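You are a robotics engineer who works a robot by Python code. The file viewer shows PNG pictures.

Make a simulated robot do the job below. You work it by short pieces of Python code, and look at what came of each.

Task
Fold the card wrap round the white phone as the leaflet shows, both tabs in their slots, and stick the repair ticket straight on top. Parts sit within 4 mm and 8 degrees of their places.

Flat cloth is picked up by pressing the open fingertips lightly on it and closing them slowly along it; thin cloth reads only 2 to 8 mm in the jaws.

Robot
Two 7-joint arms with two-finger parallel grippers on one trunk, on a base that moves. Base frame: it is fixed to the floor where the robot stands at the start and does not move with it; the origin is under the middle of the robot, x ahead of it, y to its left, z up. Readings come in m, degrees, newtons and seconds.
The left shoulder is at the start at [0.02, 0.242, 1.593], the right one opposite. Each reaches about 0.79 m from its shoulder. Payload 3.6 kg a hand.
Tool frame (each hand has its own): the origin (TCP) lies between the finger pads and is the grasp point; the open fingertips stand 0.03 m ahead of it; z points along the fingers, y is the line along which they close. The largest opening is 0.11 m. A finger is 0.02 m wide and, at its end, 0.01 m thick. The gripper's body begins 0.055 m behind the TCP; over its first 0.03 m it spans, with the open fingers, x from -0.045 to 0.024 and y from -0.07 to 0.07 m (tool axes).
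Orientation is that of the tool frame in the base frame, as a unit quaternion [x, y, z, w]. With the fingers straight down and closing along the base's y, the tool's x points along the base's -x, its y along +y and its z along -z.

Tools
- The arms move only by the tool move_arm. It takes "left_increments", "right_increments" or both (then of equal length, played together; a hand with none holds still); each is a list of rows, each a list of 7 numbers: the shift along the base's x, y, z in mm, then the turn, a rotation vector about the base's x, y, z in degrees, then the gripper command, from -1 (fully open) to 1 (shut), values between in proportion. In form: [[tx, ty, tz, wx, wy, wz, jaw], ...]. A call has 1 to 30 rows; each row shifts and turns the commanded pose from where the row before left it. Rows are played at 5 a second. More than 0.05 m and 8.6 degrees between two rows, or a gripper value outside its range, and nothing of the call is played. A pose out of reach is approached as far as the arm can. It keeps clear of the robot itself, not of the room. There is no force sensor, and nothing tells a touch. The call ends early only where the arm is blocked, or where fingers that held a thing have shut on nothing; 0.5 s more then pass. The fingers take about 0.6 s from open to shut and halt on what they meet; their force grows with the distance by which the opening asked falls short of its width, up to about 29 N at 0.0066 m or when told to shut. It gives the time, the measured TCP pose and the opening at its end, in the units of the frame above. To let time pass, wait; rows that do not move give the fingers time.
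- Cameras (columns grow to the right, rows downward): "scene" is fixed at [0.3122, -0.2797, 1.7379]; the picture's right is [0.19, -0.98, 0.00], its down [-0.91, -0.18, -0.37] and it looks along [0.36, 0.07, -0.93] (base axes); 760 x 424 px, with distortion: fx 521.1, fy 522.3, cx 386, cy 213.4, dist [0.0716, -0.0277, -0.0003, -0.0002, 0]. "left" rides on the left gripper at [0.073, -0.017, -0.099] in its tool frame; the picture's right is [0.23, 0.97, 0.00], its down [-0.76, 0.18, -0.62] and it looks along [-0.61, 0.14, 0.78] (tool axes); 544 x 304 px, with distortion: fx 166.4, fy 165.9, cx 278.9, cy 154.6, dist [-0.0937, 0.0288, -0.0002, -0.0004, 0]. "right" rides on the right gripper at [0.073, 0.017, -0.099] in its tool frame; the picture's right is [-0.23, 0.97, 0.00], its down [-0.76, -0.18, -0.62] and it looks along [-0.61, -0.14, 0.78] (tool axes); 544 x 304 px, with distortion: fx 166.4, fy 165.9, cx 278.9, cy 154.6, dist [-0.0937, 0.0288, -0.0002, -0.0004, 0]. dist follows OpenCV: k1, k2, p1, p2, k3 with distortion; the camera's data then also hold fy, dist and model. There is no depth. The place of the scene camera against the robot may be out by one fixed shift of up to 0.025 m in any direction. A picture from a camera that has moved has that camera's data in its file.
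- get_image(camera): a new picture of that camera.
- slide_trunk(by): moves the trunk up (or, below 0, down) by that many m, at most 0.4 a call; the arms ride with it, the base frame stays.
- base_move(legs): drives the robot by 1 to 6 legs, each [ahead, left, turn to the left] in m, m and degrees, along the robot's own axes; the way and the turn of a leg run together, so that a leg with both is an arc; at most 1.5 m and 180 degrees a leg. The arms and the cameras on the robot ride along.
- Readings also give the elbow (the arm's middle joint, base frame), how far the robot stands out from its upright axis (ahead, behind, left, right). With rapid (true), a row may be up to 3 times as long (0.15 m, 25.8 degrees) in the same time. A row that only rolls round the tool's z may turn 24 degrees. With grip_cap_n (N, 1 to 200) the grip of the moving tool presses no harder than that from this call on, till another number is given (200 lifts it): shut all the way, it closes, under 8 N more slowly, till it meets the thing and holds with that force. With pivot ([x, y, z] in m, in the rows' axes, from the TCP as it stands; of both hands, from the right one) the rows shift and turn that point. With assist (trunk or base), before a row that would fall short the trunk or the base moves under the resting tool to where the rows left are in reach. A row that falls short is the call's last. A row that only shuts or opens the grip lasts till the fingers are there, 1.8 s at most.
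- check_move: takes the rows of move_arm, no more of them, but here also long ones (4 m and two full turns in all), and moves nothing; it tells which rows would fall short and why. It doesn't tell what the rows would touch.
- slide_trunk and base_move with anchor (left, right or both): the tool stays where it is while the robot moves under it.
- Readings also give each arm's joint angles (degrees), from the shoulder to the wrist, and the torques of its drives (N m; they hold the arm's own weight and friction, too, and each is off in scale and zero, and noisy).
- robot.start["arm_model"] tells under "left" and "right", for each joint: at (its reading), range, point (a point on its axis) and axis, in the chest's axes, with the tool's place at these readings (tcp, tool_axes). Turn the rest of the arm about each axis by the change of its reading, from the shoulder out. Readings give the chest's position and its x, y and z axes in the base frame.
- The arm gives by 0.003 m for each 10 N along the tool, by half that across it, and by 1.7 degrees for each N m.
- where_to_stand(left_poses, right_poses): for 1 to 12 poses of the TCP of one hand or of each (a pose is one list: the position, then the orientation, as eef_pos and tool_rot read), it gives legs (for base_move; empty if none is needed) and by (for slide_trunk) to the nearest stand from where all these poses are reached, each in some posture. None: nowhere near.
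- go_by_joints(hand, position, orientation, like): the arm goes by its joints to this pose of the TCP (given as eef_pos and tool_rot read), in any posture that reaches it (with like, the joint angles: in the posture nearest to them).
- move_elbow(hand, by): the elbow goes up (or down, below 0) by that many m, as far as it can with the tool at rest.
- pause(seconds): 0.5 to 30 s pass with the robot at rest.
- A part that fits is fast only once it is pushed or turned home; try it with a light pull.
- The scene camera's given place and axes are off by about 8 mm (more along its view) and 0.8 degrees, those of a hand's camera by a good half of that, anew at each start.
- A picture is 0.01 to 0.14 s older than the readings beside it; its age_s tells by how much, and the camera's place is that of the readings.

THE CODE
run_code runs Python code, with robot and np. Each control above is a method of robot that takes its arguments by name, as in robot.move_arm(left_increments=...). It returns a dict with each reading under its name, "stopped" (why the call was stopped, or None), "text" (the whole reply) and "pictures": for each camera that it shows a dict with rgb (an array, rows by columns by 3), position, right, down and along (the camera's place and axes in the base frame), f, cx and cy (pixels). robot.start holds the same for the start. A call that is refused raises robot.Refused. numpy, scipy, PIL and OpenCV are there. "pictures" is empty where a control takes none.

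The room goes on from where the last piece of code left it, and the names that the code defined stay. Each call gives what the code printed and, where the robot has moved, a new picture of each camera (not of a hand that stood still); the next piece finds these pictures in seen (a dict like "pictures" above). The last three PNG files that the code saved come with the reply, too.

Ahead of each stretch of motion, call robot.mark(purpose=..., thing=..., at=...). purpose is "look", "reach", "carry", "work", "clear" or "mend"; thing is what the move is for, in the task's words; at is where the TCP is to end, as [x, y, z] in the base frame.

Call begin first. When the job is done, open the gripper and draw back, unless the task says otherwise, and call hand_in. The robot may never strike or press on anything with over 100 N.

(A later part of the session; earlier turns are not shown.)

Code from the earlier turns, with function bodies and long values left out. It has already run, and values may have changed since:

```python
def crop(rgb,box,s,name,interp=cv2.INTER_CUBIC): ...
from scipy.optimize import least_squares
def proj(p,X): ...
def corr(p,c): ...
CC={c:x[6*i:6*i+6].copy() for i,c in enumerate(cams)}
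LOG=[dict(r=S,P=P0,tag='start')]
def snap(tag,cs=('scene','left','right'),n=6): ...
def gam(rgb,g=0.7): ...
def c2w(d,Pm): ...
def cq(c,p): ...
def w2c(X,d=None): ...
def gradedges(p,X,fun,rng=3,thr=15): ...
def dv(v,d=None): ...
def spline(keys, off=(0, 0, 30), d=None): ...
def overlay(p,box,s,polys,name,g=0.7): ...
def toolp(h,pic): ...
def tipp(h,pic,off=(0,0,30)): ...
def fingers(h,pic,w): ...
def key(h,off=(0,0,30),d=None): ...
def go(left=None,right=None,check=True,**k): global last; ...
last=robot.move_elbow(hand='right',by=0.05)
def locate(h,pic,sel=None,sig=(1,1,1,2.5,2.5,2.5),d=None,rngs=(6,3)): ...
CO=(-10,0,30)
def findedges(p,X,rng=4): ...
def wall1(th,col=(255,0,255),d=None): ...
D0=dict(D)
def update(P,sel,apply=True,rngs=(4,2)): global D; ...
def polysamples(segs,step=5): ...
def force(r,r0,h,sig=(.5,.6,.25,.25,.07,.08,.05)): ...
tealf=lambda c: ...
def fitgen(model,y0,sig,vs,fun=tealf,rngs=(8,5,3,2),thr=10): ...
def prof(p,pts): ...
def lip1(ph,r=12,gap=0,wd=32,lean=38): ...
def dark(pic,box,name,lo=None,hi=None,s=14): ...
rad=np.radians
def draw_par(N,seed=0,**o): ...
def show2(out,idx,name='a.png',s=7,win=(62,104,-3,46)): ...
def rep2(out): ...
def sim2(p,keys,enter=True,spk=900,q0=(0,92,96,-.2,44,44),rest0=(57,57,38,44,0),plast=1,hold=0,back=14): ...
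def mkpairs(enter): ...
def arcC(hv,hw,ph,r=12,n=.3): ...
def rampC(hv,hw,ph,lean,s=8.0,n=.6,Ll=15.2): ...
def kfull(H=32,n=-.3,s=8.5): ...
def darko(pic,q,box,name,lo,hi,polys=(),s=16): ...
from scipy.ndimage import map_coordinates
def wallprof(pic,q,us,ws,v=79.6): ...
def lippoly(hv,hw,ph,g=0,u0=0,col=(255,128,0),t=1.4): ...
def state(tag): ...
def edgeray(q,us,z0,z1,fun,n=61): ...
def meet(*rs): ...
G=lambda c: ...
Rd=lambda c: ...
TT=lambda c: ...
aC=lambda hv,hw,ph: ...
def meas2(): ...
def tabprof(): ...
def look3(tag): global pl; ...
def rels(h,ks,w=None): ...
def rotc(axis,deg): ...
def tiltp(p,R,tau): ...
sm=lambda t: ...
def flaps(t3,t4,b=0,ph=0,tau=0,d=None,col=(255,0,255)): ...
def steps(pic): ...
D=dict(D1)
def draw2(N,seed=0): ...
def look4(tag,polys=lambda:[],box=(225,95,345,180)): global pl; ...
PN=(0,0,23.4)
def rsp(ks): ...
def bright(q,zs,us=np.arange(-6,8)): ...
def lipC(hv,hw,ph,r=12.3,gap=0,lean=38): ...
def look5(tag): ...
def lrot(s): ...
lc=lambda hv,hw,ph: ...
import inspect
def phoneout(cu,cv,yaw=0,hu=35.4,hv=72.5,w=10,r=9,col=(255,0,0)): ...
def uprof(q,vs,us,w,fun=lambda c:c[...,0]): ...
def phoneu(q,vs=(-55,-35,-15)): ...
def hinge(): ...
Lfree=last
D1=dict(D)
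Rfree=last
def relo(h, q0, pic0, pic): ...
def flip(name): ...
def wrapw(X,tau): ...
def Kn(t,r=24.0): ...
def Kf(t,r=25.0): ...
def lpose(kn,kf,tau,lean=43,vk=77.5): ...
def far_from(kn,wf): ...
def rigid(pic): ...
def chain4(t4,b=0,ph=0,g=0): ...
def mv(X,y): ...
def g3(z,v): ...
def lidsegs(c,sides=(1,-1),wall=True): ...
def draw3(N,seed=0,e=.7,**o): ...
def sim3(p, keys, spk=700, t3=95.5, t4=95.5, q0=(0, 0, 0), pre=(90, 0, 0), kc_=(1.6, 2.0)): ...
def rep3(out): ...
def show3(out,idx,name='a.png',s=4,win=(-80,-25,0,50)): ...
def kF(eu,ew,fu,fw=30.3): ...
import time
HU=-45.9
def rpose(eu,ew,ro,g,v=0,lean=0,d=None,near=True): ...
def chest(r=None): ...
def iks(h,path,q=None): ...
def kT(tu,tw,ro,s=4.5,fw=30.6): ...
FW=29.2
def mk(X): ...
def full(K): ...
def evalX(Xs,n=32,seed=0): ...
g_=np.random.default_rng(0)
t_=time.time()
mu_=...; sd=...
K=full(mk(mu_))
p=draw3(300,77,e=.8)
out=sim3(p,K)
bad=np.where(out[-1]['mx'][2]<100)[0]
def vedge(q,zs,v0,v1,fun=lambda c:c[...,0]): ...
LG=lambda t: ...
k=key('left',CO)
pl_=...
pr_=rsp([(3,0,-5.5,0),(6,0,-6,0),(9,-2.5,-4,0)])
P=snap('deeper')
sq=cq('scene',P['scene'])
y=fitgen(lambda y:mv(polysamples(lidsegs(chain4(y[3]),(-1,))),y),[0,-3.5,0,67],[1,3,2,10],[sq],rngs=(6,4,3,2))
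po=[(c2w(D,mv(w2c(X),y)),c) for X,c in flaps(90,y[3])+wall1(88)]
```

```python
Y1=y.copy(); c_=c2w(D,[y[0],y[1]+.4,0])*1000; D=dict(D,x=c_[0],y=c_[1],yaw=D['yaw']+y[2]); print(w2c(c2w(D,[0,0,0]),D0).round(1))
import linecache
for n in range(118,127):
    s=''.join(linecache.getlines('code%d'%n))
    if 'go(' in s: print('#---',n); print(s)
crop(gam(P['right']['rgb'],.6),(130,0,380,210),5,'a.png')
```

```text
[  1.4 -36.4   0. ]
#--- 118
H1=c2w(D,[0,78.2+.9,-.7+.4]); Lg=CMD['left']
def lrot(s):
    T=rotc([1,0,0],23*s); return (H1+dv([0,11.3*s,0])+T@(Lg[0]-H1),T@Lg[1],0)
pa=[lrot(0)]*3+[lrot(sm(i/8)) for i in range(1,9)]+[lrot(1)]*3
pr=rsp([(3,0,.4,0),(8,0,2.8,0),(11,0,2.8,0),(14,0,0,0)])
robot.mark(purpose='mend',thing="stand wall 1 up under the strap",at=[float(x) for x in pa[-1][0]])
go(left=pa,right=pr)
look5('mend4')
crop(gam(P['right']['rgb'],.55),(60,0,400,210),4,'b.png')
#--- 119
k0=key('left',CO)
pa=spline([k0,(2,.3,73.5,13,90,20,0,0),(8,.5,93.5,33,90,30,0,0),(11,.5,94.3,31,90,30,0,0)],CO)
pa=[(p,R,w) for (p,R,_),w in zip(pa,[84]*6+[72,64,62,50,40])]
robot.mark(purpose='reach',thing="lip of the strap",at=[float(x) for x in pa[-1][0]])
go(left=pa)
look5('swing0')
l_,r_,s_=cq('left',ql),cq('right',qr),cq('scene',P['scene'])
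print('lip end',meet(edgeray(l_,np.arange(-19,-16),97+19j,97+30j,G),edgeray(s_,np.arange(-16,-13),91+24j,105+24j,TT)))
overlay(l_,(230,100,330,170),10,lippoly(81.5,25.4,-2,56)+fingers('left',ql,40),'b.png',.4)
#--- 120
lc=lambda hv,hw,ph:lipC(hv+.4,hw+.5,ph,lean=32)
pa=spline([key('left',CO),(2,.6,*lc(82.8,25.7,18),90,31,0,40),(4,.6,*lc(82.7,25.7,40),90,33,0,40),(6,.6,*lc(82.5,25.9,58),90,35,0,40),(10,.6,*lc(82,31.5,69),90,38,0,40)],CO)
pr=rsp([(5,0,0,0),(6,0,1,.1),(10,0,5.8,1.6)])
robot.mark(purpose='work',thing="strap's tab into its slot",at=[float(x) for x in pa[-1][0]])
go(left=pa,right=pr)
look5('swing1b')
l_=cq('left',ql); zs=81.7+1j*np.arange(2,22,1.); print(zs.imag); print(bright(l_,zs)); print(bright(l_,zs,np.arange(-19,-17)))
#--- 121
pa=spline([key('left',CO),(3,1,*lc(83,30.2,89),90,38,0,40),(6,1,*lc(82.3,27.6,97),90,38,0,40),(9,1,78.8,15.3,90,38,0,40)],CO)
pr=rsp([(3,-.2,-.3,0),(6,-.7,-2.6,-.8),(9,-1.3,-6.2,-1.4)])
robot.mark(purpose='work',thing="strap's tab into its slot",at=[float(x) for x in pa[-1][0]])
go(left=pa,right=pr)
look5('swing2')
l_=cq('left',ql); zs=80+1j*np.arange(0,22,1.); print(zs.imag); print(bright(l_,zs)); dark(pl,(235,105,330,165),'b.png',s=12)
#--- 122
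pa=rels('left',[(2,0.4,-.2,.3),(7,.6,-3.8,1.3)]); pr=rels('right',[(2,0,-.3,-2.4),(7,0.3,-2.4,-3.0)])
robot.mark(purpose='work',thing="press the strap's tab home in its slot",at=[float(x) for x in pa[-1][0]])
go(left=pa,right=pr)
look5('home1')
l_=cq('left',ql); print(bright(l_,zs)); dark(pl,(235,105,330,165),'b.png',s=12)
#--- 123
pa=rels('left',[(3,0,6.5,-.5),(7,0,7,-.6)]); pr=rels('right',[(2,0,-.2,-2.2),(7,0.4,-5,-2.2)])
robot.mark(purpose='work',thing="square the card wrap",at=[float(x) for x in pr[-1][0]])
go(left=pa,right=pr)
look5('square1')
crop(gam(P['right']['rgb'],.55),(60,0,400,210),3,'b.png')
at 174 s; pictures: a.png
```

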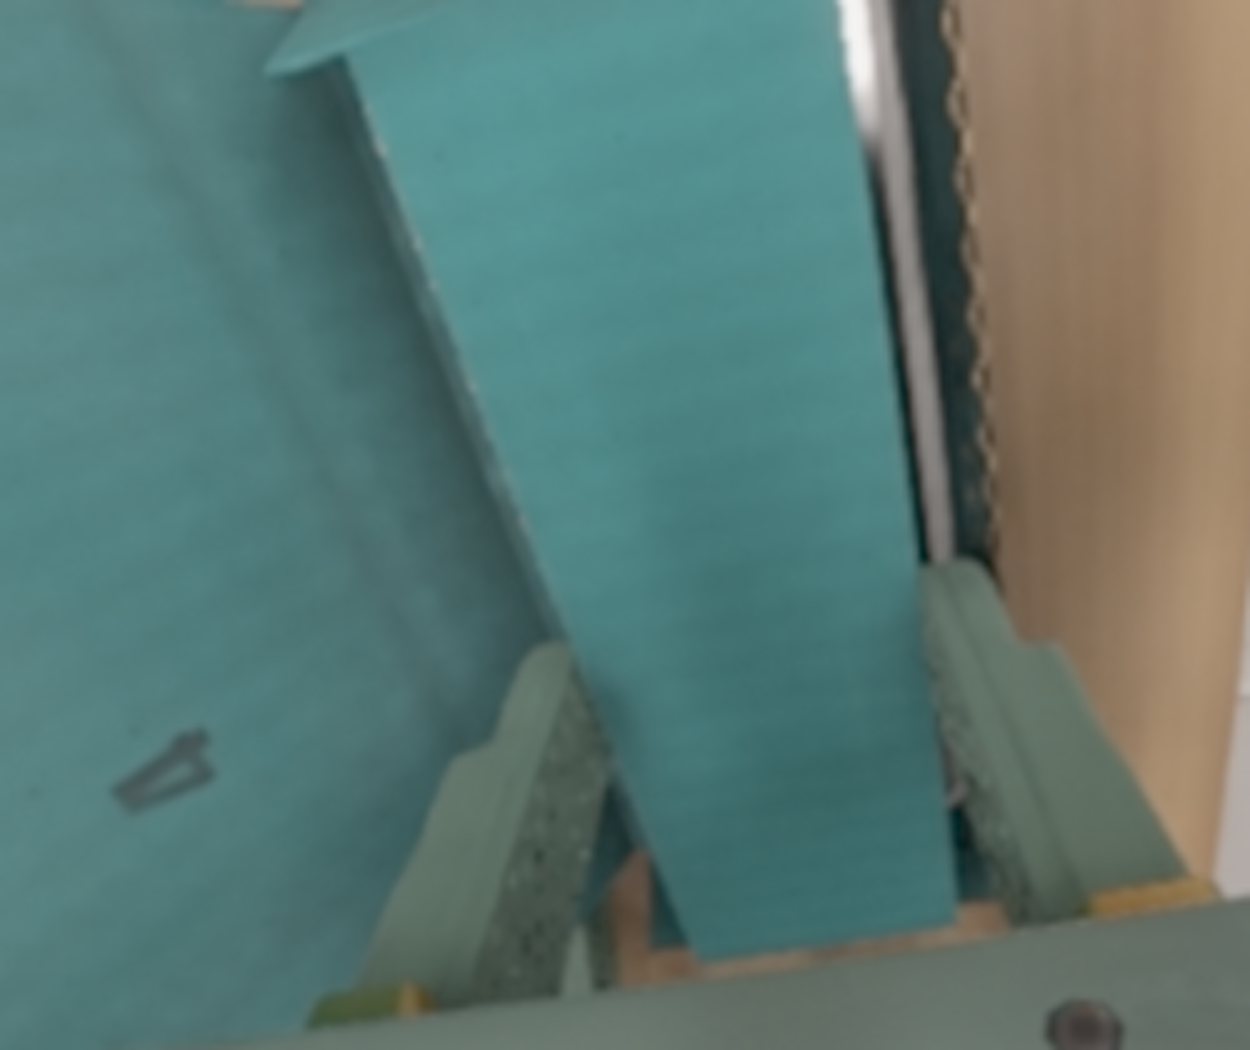

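```python
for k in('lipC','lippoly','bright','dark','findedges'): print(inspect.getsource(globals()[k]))
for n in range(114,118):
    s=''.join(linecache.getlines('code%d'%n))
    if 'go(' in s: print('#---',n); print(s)
def locate2(h,pic,Sm,sig=(2,2,2,3,3,3),e0=None,rngs=(5,3,2),fun=tealf,thr=10):
    X=c2w(D,Sm); e0=np.array(e0 if e0 is not None else ([0,0,0,0,-5.5,-.5] if h=='right' else [0,0,0,-.7,-.5,-1.8]),float); e=e0.copy()
    for rng in rngs:
        m=gradedges(corr(pic,CC[h]+e/1000),X,fun,rng,thr)
        def rs(y):
            r=((proj(corr(pic,CC[h]+y/1000),X[m[:,0].astype(int),0])-m[:,1:3])*m[:,3:5]).sum(1)/.3
            return np.r_[np.sign(r)*np.sqrt(4*np.log1p(r*r/4)),(y-e0)/sig]
        s=least_squares(rs,e); e=s.x
    q=corr(pic,e/1000); print(h,'n',len(m),'e',e.round(1),'rms',s.fun.std().round(2)); return q
c4=chain4(62.6)
qr=locate2('right',P['right'],polysamples(lidsegs(c4))); print('pinch',tipp('right',qr,PN).round(1),'read',tipp('right',P['right'],PN).round(1),'cmd',np.round(key('right',PN),1))
ql=P['left']; print('C',tipp('left',ql,CO).round(1))
l_,r_,s_=cq('left',ql),cq('right',qr),cq('scene',P['scene'])
print('wall top',meet(edgeray(r_,np.arange(32,36),80+17j,95+27j,TT),edgeray(s_,np.arange(-35,-30),80+23j,97+23j,TT))[0])
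print('lip end',meet(edgeray(l_,np.arange(-22,-17),101+8j,101+19j,G),edgeray(s_,np.arange(-22,-10),96+14j,110+14j,TT))[0])
po=lippoly(91,24.5,45,50)+wall1(64)
overlay(l_,(215,95,365,175),9,po,'a.png',.4); flip('a.png')
overlay(r_,(130,0,380,210),4,po+flaps(90,62.6)+phoneout(-.7,-1,w=8.5),'b.png',.6)
```

```text
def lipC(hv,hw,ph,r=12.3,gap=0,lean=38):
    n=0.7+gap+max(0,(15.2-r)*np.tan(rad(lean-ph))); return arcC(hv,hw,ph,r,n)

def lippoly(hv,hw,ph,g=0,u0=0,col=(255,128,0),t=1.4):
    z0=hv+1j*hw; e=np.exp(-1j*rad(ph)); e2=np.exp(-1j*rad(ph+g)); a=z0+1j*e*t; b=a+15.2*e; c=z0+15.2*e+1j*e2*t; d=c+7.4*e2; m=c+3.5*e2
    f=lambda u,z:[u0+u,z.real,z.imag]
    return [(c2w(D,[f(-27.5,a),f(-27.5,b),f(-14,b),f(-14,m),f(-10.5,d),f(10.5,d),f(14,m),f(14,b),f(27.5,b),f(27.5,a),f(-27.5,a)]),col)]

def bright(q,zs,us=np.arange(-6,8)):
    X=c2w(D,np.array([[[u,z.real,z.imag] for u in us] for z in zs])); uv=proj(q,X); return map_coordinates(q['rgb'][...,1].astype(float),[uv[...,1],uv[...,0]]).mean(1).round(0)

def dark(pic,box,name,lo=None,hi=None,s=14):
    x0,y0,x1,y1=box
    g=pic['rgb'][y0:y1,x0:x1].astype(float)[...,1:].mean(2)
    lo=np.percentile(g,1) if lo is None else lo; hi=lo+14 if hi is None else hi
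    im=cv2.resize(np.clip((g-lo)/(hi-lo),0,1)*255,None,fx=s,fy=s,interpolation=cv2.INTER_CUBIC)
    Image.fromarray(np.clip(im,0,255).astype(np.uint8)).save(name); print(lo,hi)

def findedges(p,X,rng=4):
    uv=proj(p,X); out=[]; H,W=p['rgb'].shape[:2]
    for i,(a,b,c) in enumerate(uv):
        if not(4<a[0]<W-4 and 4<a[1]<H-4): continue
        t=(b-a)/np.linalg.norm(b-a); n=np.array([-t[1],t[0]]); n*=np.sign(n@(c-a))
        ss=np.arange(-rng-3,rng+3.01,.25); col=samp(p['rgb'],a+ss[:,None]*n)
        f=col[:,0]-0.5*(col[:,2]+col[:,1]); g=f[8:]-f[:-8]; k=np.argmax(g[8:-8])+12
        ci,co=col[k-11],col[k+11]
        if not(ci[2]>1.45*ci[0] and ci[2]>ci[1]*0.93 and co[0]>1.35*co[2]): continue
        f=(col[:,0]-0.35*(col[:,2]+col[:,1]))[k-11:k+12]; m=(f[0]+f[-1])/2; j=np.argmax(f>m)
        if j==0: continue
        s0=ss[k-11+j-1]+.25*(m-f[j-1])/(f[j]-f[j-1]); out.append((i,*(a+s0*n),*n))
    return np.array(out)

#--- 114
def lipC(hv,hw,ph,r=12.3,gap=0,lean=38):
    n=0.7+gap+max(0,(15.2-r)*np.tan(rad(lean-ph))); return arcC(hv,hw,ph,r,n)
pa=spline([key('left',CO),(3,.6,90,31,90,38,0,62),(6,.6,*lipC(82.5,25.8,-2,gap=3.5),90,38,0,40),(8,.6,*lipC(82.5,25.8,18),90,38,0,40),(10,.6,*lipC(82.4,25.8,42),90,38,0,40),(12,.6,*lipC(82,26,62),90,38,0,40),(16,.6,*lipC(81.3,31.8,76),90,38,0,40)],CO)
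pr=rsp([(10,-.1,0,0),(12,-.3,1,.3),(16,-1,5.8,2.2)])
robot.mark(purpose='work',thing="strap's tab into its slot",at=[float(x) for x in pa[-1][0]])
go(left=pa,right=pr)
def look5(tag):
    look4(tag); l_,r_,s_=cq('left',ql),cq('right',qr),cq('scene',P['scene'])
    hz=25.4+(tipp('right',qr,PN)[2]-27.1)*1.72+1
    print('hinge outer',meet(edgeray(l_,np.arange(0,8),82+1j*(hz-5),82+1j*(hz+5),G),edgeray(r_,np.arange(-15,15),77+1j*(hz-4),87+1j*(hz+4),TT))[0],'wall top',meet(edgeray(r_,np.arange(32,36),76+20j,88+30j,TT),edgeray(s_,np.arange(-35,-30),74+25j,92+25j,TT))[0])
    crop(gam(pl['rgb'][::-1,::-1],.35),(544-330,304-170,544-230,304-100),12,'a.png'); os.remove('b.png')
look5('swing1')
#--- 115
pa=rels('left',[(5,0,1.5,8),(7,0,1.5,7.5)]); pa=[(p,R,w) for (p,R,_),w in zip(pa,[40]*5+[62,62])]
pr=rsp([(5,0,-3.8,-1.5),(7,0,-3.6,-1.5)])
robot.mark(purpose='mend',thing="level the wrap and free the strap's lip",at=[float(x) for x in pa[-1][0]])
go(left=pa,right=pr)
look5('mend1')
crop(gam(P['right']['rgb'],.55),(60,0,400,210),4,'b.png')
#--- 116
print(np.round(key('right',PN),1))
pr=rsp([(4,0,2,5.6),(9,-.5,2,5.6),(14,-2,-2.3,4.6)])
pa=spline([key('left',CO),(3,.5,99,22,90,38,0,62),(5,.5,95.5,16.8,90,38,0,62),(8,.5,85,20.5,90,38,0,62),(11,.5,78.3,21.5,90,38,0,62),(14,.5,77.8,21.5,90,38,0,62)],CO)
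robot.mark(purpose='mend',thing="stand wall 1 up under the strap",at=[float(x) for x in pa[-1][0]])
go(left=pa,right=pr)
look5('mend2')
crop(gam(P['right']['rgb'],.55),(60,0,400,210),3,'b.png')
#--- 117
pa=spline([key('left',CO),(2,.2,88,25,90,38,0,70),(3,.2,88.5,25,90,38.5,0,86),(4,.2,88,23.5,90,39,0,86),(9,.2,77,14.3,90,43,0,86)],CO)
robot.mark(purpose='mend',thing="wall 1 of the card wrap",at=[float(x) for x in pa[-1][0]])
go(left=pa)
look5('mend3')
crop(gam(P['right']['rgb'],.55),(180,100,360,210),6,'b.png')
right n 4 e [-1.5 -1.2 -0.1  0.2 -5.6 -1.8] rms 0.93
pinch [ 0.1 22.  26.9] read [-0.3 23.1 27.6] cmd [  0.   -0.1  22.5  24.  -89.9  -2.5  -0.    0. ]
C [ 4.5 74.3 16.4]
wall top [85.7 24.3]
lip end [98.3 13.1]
at 174 s; pictures: a.png, b.png
```

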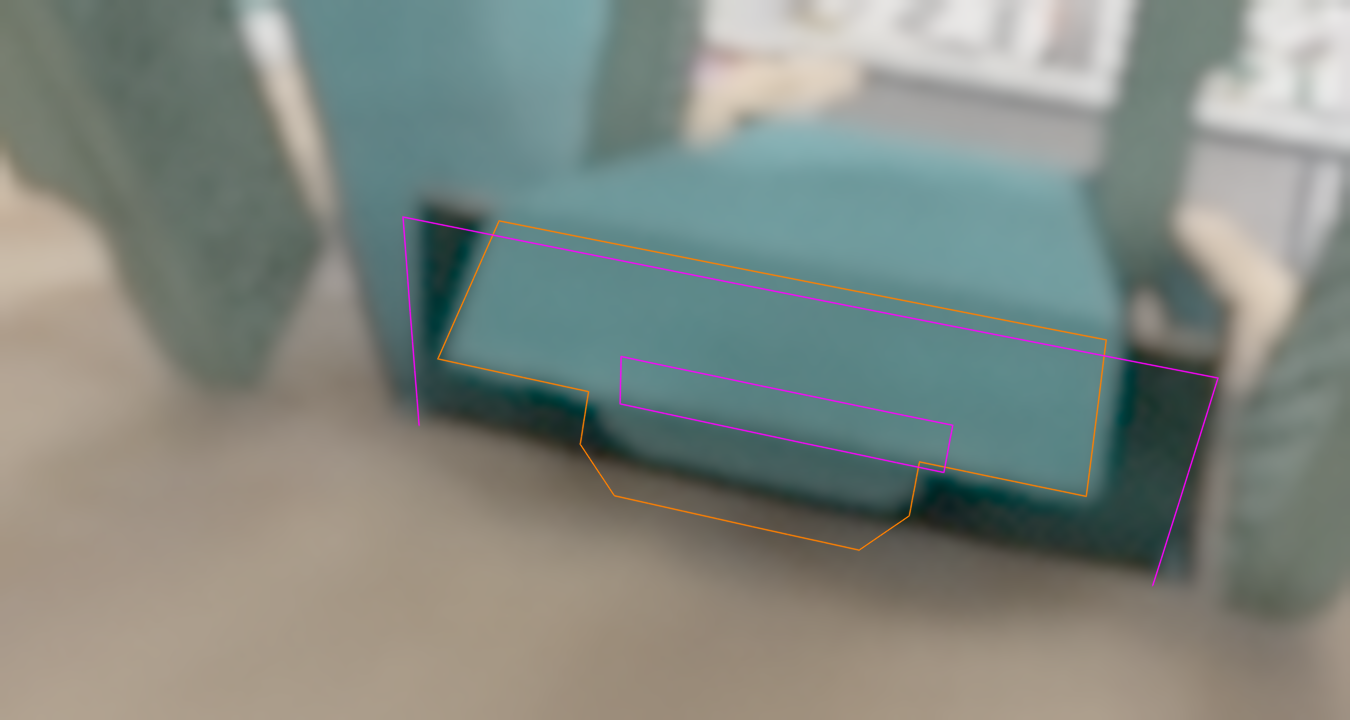

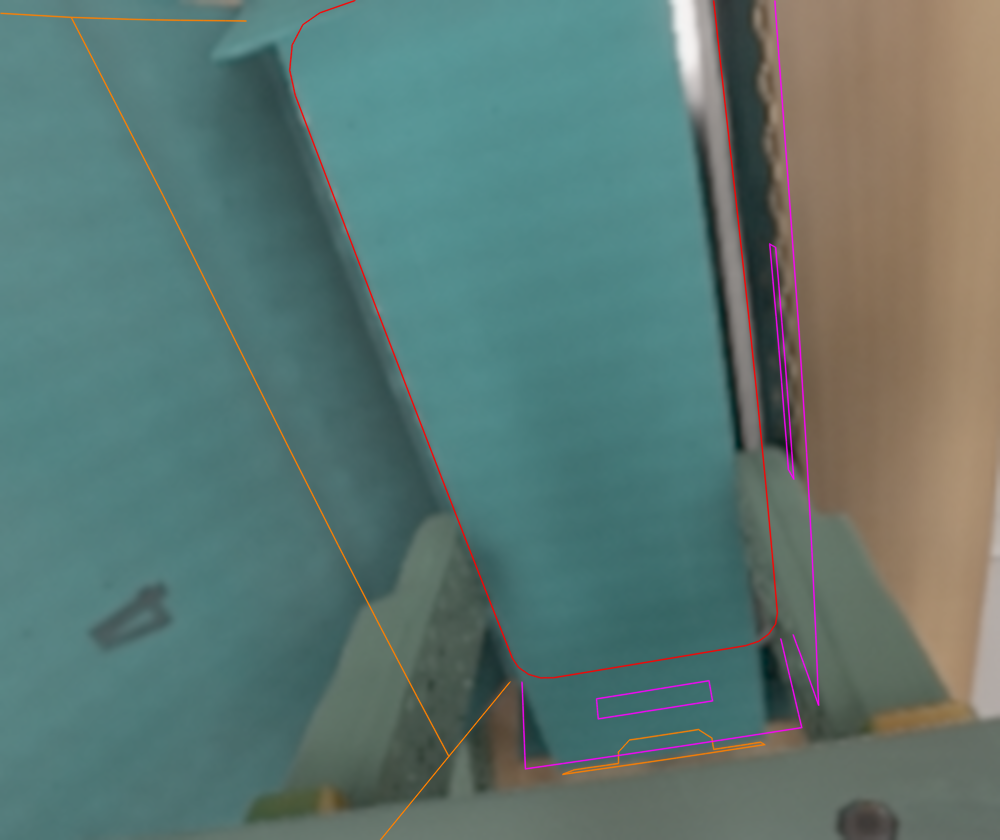

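```python
import io,contextlib
Dn=dict(D); Rf0=LG('tab1 free')['r']; Lf0=LG('square1')['r']
D=dict(D1)
for tag in('square1','home1','swing2','swing1b','swing0','mend4','mend3'):
    l=LG(tag); P_=l['P']
    with contextlib.redirect_stdout(io.StringIO()):
        update(P_,lambda X:(abs(X[:,1])<79),rngs=(7,4,2))
        a=locate('right',P_['right'],sel=lambda X:abs(X[:,1])<79,sig=(2,2,2,4,4,4),rngs=(5,3,2)); b=locate('left',P_['left'],sel=lambda X:abs(X[:,1])<79,sig=(1.3,1.3,1.3,3,3,3),rngs=(4,2))
    l_,r_,s_=cq('left',b),cq('right',a),cq('scene',P_['scene']); pz=tipp('right',a,PN); hz=25.4+(pz[2]-27.1)*1.72+1; hv=pz[1]+68
    Rr=toolp('right',a)[1]
    print(tag,'card',w2c(c2w(D,[0,0,0]),D0).round(1)[:2],'pinch',pz.round(1),'lean',round(-np.degrees(np.arcsin(Rr[2,0])),1),'C',tipp('left',b,CO).round(1),'hinge',meet(edgeray(l_,np.arange(0,8),hv+1j*(hz-5),hv+1j*(hz+5),G),edgeray(r_,np.arange(-15,15),hv-5+1j*(hz-4),hv+5+1j*(hz+4),TT))[0],'wall',meet(edgeray(r_,np.arange(32,36),76+20j,88+30j,TT),edgeray(s_,np.arange(-35,-30),74+25j,92+25j,TT))[0],'FL',force(l['r'],Lf0,'left')[0],'FR',force(l['r'],Rfree,'right')[0])
D=Dn
```

```text
square1 card [  1.8 -23.6] pinch [ 0.  17.8 27.2] lean 3.8 C [-1.  88.3 15. ] hinge [85.7 26. ] wall [83.  24.5] FL [0. 0. 0.] FR [ -2.9  -6.7 -14.9]
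home1 card [  2.1 -20.9] pinch [-0.  17.1 27.3] lean 3.5 C [-1.3 81.3 13.9] hinge [84.9 26.2] wall [81.6 25.3] FL [ 1.1 -8.2  0. ] FR [-0.1  2.6 -9.8]
swing2 card [  1.4 -19. ] pinch [-0.  17.1 27.3] lean 3.5 C [-1.3 82.  12.7] hinge [84.9 26.2] wall [81.2 25.5] FL [ 0.4 -6.3  0.2] FR [ 0.6  2.7 -5.5]
swing1b card [ -0.2 -16.5] pinch [ 0.4 16.6 30.3] lean 5.0 C [ 1.3 86.7 20.5] hinge [84.4 30.9] wall [84.2 24.7] FL [-0.2 -0.5  1. ] FR [-1.6 -0.3  2.6]
swing0 card [  0.6 -16.1] pinch [-0.1 16.2 27.5] lean 3.5 C [ 0.3 92.7 29.2] hinge [88.4 31.2] wall [77.5 25.4] FL [0.3 0.4 0.1] FR [-2.1 -1.  -4.7]
mend4 card [  0.8 -16.2] pinch [-0.1 15.8 27.5] lean 3.5 C [-0.1 72.  12.4] hinge [88.3 31. ] wall [76.8 25.1] FL [ 1.5 -0.9 -2.4] FR [-2.4  0.  -6.2]
mend3 card [  0.4 -26.9] pinch [ 0.  26.1 25.2] lean 4.2 C [ 0.3 76.  13.7] hinge [91.6 22.9] wall [88.2 23.1] FL [-0.4 -0.7 -0.2] FR [-0.7 -2.3 -0.2]
at 174 s; pictures: none, as the robot has not moved
```

```python
pl_=rels('left',[(1,0,1.2,0),(5,0,9,0),(6,0,10,0)])
pr_=rsp([(2,0.3,1.2,0),(6,0.3,2.6,0)])
robot.mark(purpose='mend',thing='card wrap: draw the base back under the strap',at=[float(x) for x in pl_[-1][0]])
go(pl_,pr_)
def upd(P,y0,sig=(1,4,2,10),sides=(-1,),rngs=(6,4,3,2)):
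    global D,T4
    y=fitgen(lambda y:mv(polysamples(lidsegs(chain4(y[3]),sides)),y),y0,sig,[cq('scene',P['scene'])],rngs=rngs)
    c_=c2w(D,[y[0],y[1]+.4,0])*1000; D=dict(D,x=c_[0],y=c_[1],yaw=D['yaw']+y[2]); T4=y[3]; print('card',w2c(c2w(D,[0,0,0]),D0).round(1),round(D['yaw']-D0['yaw'],2))
def look6(tag,y0,ph=50,t3=90):
    global P,qr,ql,l_,r_,s_
    P=snap(tag); upd(P,y0); print('F',force(last,Lfree,'left')[0],force(last,Rfree,'right')[0])
    qr=corr(P['right'],np.array([-1.5,-1,0,0,-5.6,-1])/1000); ql=corr(P['left'],np.array([0,0,.6,-.7,-.5,-1.8])/1000)
    l_,r_,s_=cq('left',ql),cq('right',qr),cq('scene',P['scene']); pz=tipp('right',qr,PN); hz=27.2+(pz[2]-28)*1.72; hv=pz[1]+67.4
    sh=-77.9-vedge(rigid(P['right']),41.2+np.arange(10,28)*np.exp(1j*rad(T4))+0*1j,-92+w2c(c2w(D1,[0,0,0]))[1],-70+w2c(c2w(D1,[0,0,0]))[1])+w2c(c2w(D1,[0,0,0]))[1]
    print('pinch',pz.round(1),'cmd',np.round(key('right',PN)[1:6],1),'shear',round(sh,1),'C',tipp('left',ql,CO).round(1),'cmd',np.round(key('left',CO)[1:4],1))
    print('hinge',meet(edgeray(l_,np.arange(0,8),hv+1j*(hz-5),hv+1j*(hz+5),G),edgeray(r_,np.arange(-15,15),hv-5+1j*(hz-4),hv+5+1j*(hz+4),TT))[0],'wall',meet(edgeray(r_,np.arange(32,36),74+20j,88+30j,TT),edgeray(l_,np.arange(31,36),80+20j,80+30j,G))[0])
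    po=lippoly(hv-1,hz-1,ph,58)+wall1(88)+flaps(t3,T4)
    overlay(l_,(205,90,375,180),8,po,'a.png',.4); flip('a.png')
    overlay(r_,(130,0,380,210),4,po,'b.png',.6)
look6('drawn',[0,7,0,61])
```

```text
t 175.3 []
  left tip [ 4.4 90.4  7.7] err [-0.6 -0.3 -0.6] [-0.4 -0.2  0.5] w 0.0935 
     q [18.7, 28.5, -41.5, 80.8, 96.8, -68.3, -58.8] tau [8.68, 2.85, 3.44, 5.68, 0.44, 0.45, 0.01]
  right tip [-1.2 21.7 19.8] err [-1.1 -0.8 -0.3] [0.1 0.1 0.1] w 0.0547 
     q [24.8, -8.3, -45.8, 73.6, 148.0, 118.9, 95.9] tau [10.96, -5.25, 1.3, 4.66, -0.48, 0.03, -0.01]
[16] [ 0.   0.3 -1.7 58.3] med 0.42
card [  1.4 -35.7   0. ] -2.1
F [ 0.1 -0.7 -0.4] [-0.3 -2.6 -0.6]
pinch [-1.8 20.2 28.2] cmd [ -0.8  22.1  26.6 -88.2  -2.5] shear 9.2 C [ 3.2 81.2 15. ] cmd [ 2.2 83.2 15.3]
hinge [88.2 27. ] wall [85.4 25.4]
at 175 s; pictures: scene, left, a.png, b.png
```

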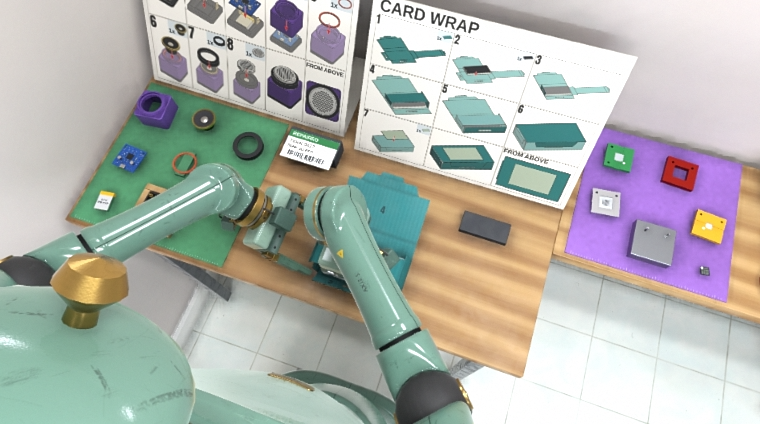

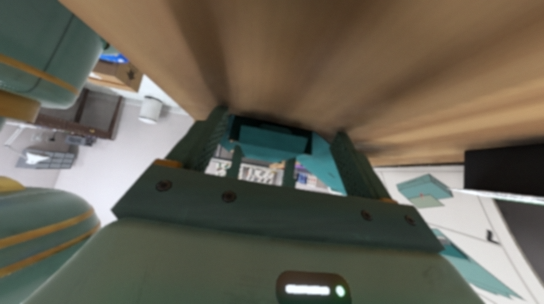

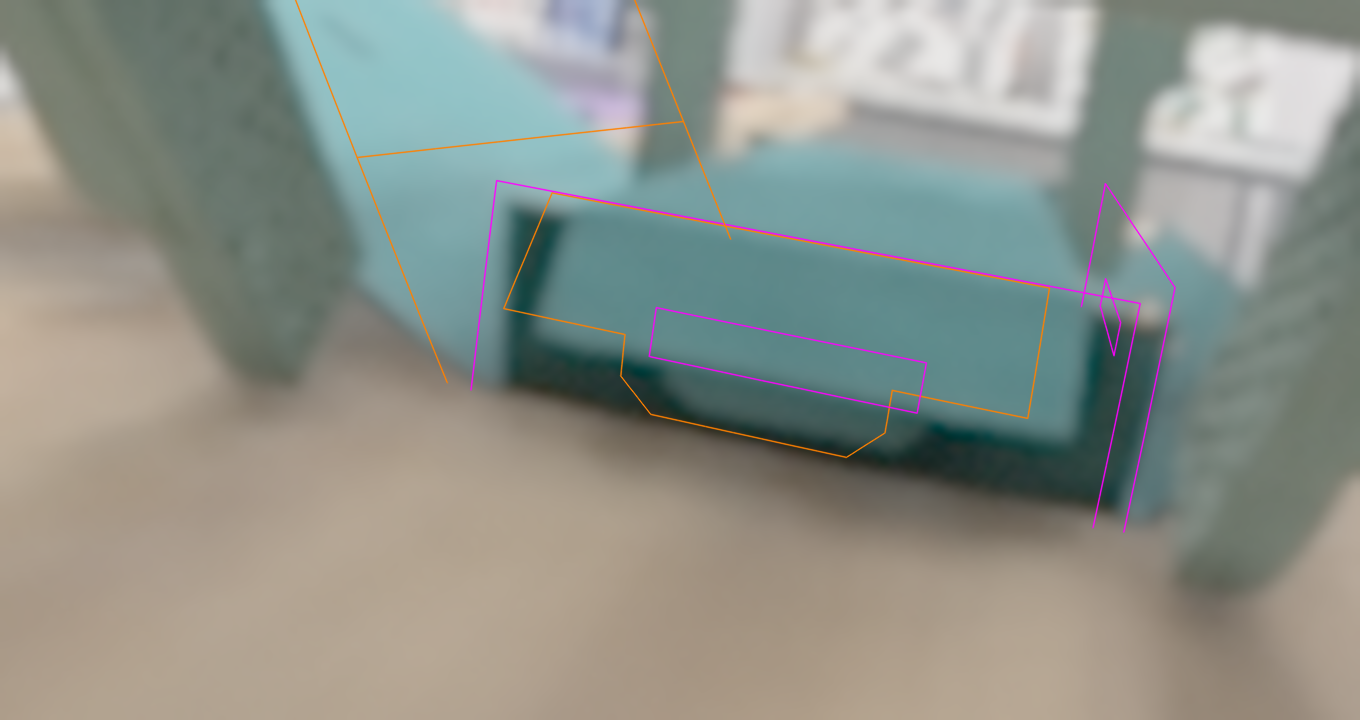

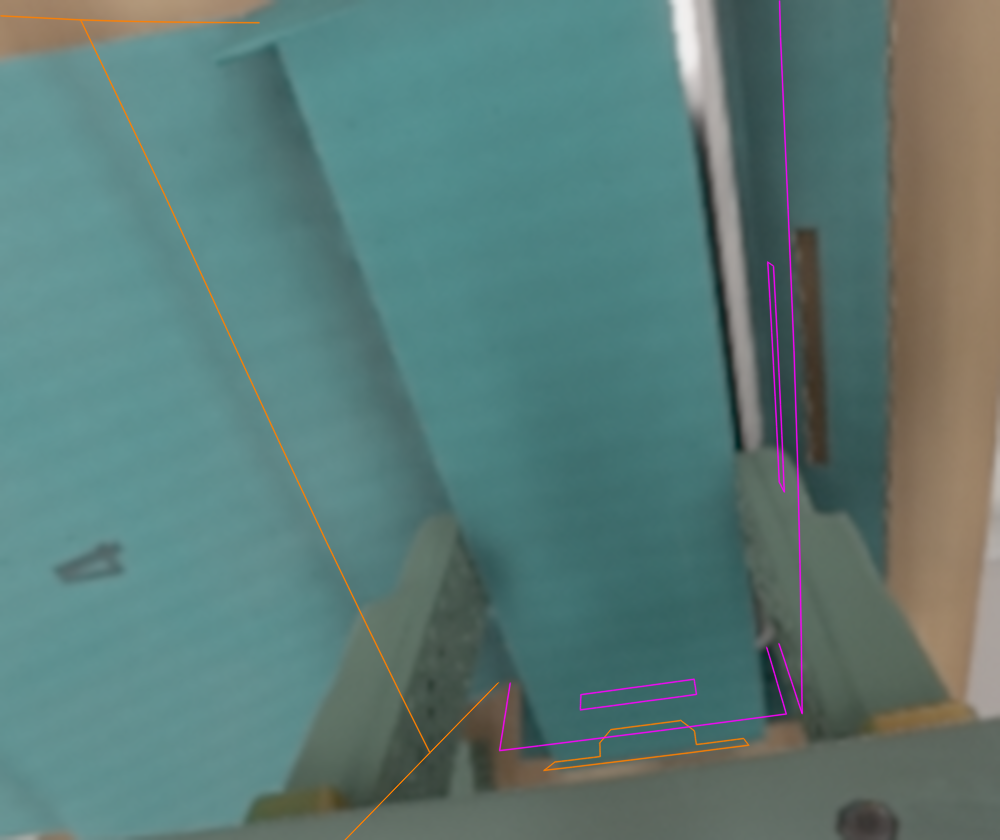

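```python
D=dict(Dn)
def w3segs(t3,sides=(1,-1),slot=False):
    e=-np.exp(-1j*rad(t3)); a=-41.2-.7j; z=a+28.5*e
    return [(g3(z,-77),g3(z,77),g3(e,0),18)]+[(g3(a,s*77.9),g3(z,s*77.9),[0,s,0],4) for s in sides]
def allsegs(t3,t4,sides=(1,-1)): return polysamples(lidsegs(chain4(t4),sides)+w3segs(t3,sides))
def upd(P,y0=None,sig=(1,4,1,4,4),rngs=(6,4,2)):
    global D,T4,T3
    p=cq('scene',P['scene']); y0=np.array(y0 if y0 is not None else [0,0,0,T4,T3],float); y=y0.copy(); mod=lambda y:c2w(D,mv(allsegs(y[4],y[3]),y))
    for rng in rngs:
        m=findedges(p,mod(y),rng)
        def rs(z):
            r=((proj(p,mod(z)[m[:,0].astype(int),0])-m[:,1:3])*m[:,3:5]).sum(1)/.2; return np.r_[np.sign(r)*np.sqrt(9*np.log1p(r*r/9)),(z-y0)/sig]
        s=least_squares(rs,y); y=s.x
    c_=c2w(D,[y[0],y[1]+.3,0])*1000; D=dict(D,x=c_[0],y=c_[1],yaw=D['yaw']+y[2]); T4,T3=y[3:]; print('card n',len(m),round(np.median(abs(s.fun))*.2,2),w2c(c2w(D,[0,0,0]),D0).round(1),round(D['yaw']-D0['yaw'],2),'t4,t3',y[3:].round(1))
def locate3(h,pic,Sm,sig=(1.5,1.5,1.5,3,3,3),rngs=(5,3,2)):
    X=c2w(D,Sm); e0=np.array([-1,-1,0,0,-5.5,-.5] if h=='right' else [0,0,.5,-.7,-.5,-1.8],float); e=e0.copy()
    for rng in rngs:
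        m=findedges(corr(pic,CC[h]+e/1000),X,rng)
        if len(m)<3: print(h,'no edges'); return corr(pic,e0/1000)
        def rs(y):
            r=((proj(corr(pic,CC[h]+y/1000),X[m[:,0].astype(int),0])-m[:,1:3])*m[:,3:5]).sum(1)/.3
            return np.r_[np.sign(r)*np.sqrt(4*np.log1p(r*r/4)),(y-e0)/sig]
        s=least_squares(rs,e); e=s.x
    print(h,'n',len(m),'e',e.round(1),'rms',s.fun.std().round(2)); return corr(pic,e/1000)
upd(P,[0,0,0,27,43],sig=(.5,4,1,10,10),rngs=(8,5,3,2))
qr=locate3('right',P['right'],allsegs(T3,T4),rngs=(9,5,3)); ql=locate3('left',P['left'],allsegs(T3,T4))
print(tipp('right',qr,PN).round(1),tipp('left',ql,CO).round(1))
PIV=c2w(D,[0,-79,-1.4])
overlay(cq('scene',P['scene']),(270,160,450,310),6,flaps(T3,T4),'a.png',.7)
overlay(cq('right',qr),(0,0,400,240),3,flaps(T3,T4),'b.png',.7)
overlay(cq('left',ql),(205,90,375,190),7,flaps(T3,T4)+wall1(73),'c.png',.4); flip('c.png')
```

```text
card n 61 0.09 [  1.3 -37.3   0. ] -0.08 t4,t3 [29.9 51.5]
right n 31 e [-1.8 -1.9  1.9  3.1 -2.9 -0.9] rms 0.96
left no edges
[-0.1 22.4 26.3] [ 6.1 82.8 15. ]
at 175 s; pictures: a.png, b.png, c.png
```

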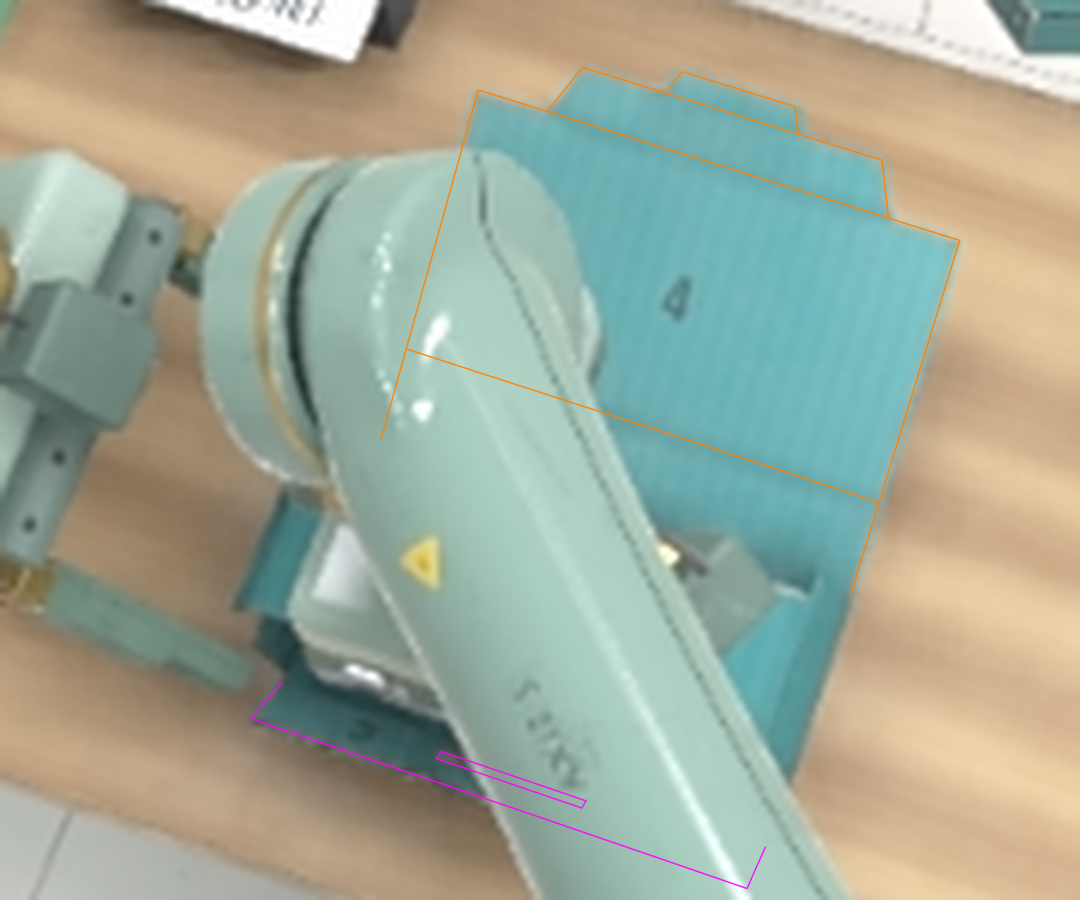

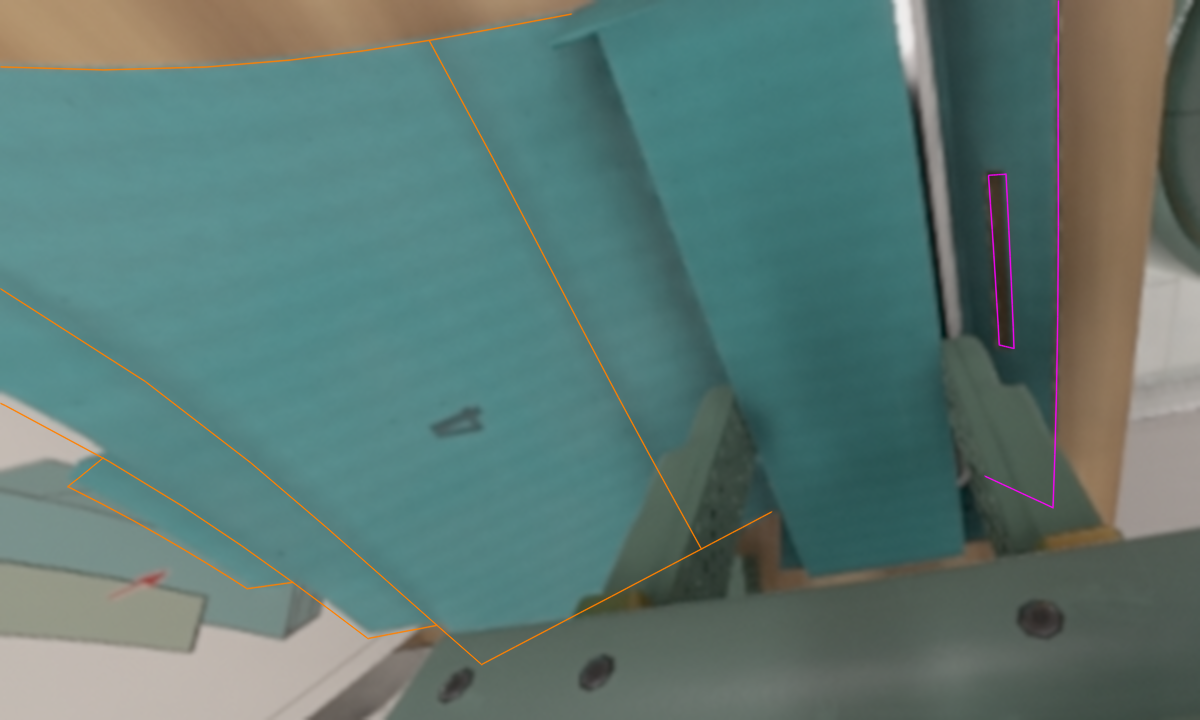

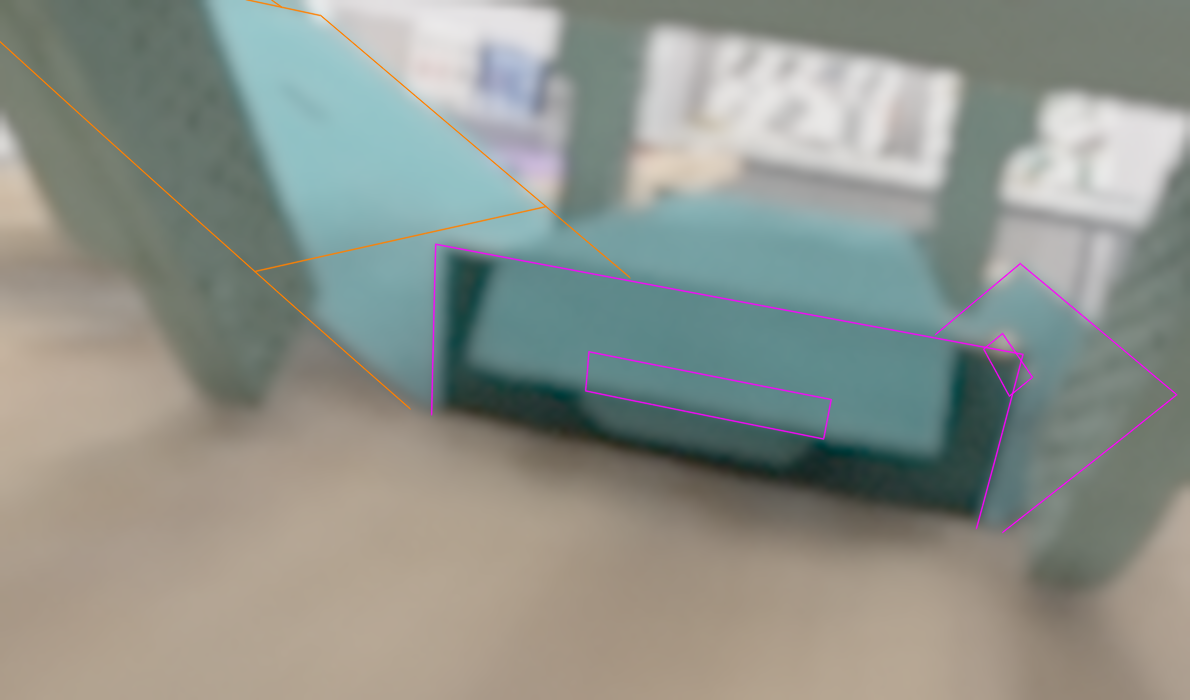

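```python
k=key('left',CO); print(np.round(k,1))
pa=spline([k,(2,0.5,83.5,15,90,45,0,90),(3,-1,82,14.8,90,45,0,84),(5,-1.2,78.7,14.6,90,45,0,82)],CO)
Lg=pa[-1][:2]; H1=c2w(D,[0,78.2+.7,-.7])
def lrot(s):
    T=rotc([1,0,0],20*s); return (H1+dv([0,12.0*s,0])+T@(Lg[0]-H1),T@Lg[1],0)
pa+=[Lg+(82,)]+[lrot(0)]*2+[lrot(sm(i/7)) for i in range(1,8)]
pr_=rsp([(8,0,0,0),(12,0,0.8,0),(15,0,-0.3,0)])
robot.mark(purpose='mend',thing='card wrap: stand wall 1 up under the strap',at=[float(x) for x in pa[-1][0]])
go(pa,pr_)
def look6(tag,y0=None,ph=50):
    global P,qr,ql,l_,r_,s_,PIV
    P=snap(tag); upd(P,y0); PIV=c2w(D,[0,-79,-1.4]); print('F',force(last,Lfree,'left')[0],force(last,Rfree,'right')[0])
    qr=locate3('right',P['right'],allsegs(T3,T4),rngs=(8,5,3)); ql=locate3('left',P['left'],allsegs(T3,T4))
    l_,r_,s_=cq('left',ql),cq('right',qr),cq('scene',P['scene']); pz=tipp('right',qr,PN); hz=27.2+(pz[2]-28)*1.72; hv=pz[1]+67.4
    print('pinch',pz.round(1),'cmd',np.round(key('right',PN)[1:6],1),'C',tipp('left',ql,CO).round(1),'cmd',np.round(key('left',CO)[1:4],1))
    print('hinge',meet(edgeray(l_,np.arange(0,8),hv+1j*(hz-5),hv+1j*(hz+5),G),edgeray(r_,np.arange(-15,15),hv-5+1j*(hz-4),hv+5+1j*(hz+4),TT))[0],'wall',meet(edgeray(r_,np.arange(32,36),73+20j,87+30j,TT),edgeray(s_,np.arange(-35,-30),70+25j,90+25j,TT))[0])
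    po=lippoly(hv-1.4,hz-1,ph,58)+wall1(90)+flaps(T3,T4)
    overlay(l_,(205,90,375,190),7,po,'a.png',.4); flip('a.png')
    overlay(r_,(130,0,380,210),4,po,'b.png',.6)
look6('stood',[0,10,0,T4,T3])
```

```text
[ 0.   5.2 84.7 15.3 89.8 45.   0.  92.5]
t 178.9 []
  left tip [-0.9 94.2 10. ] err [ 0.1 -0.2  0.6] [-0.3 -0.4  0.1] w 0.0748 
     q [23.4, 28.4, -49.9, 91.2, 75.7, -79.5, -28.8] tau [9.75, 3.37, 4.21, 4.89, 0.1, 0.13, 0.06]
  right tip [-0.6 22.9 22.3] err [-0.5 -0.4  2.5] [-0.2  0.2 -0. ] w 0.0547 
     q [25.0, -8.4, -45.9, 73.5, 147.8, 119.4, 95.9] tau [9.23, -4.48, 1.58, 4.62, -0.29, -0.13, -0.15]
card n 61 0.11 [  1.9 -26.8   0. ] -0.16 t4,t3 [29.9 51.2]
F [0.5 2.  0.3] [ 0.1 -1.2 -3.3]
right n 31 e [-0.9 -0.8  0.8  2.3 -5.  -1.5] rms 0.39
left n 7 e [ 0.2 -0.3  0.4 -1.1 -0.6 -2.3] rms 0.27
pinch [-0.1 11.3 27.6] cmd [ -0.5  13.2  26.3 -90.1  -2.5] C [-2.2 74.2 12.1] cmd [-1.9 75.  13.6]
hinge [79.2 26.2] wall [76.2 25.1]
at 179 s; pictures: scene, left, a.png, b.png
```

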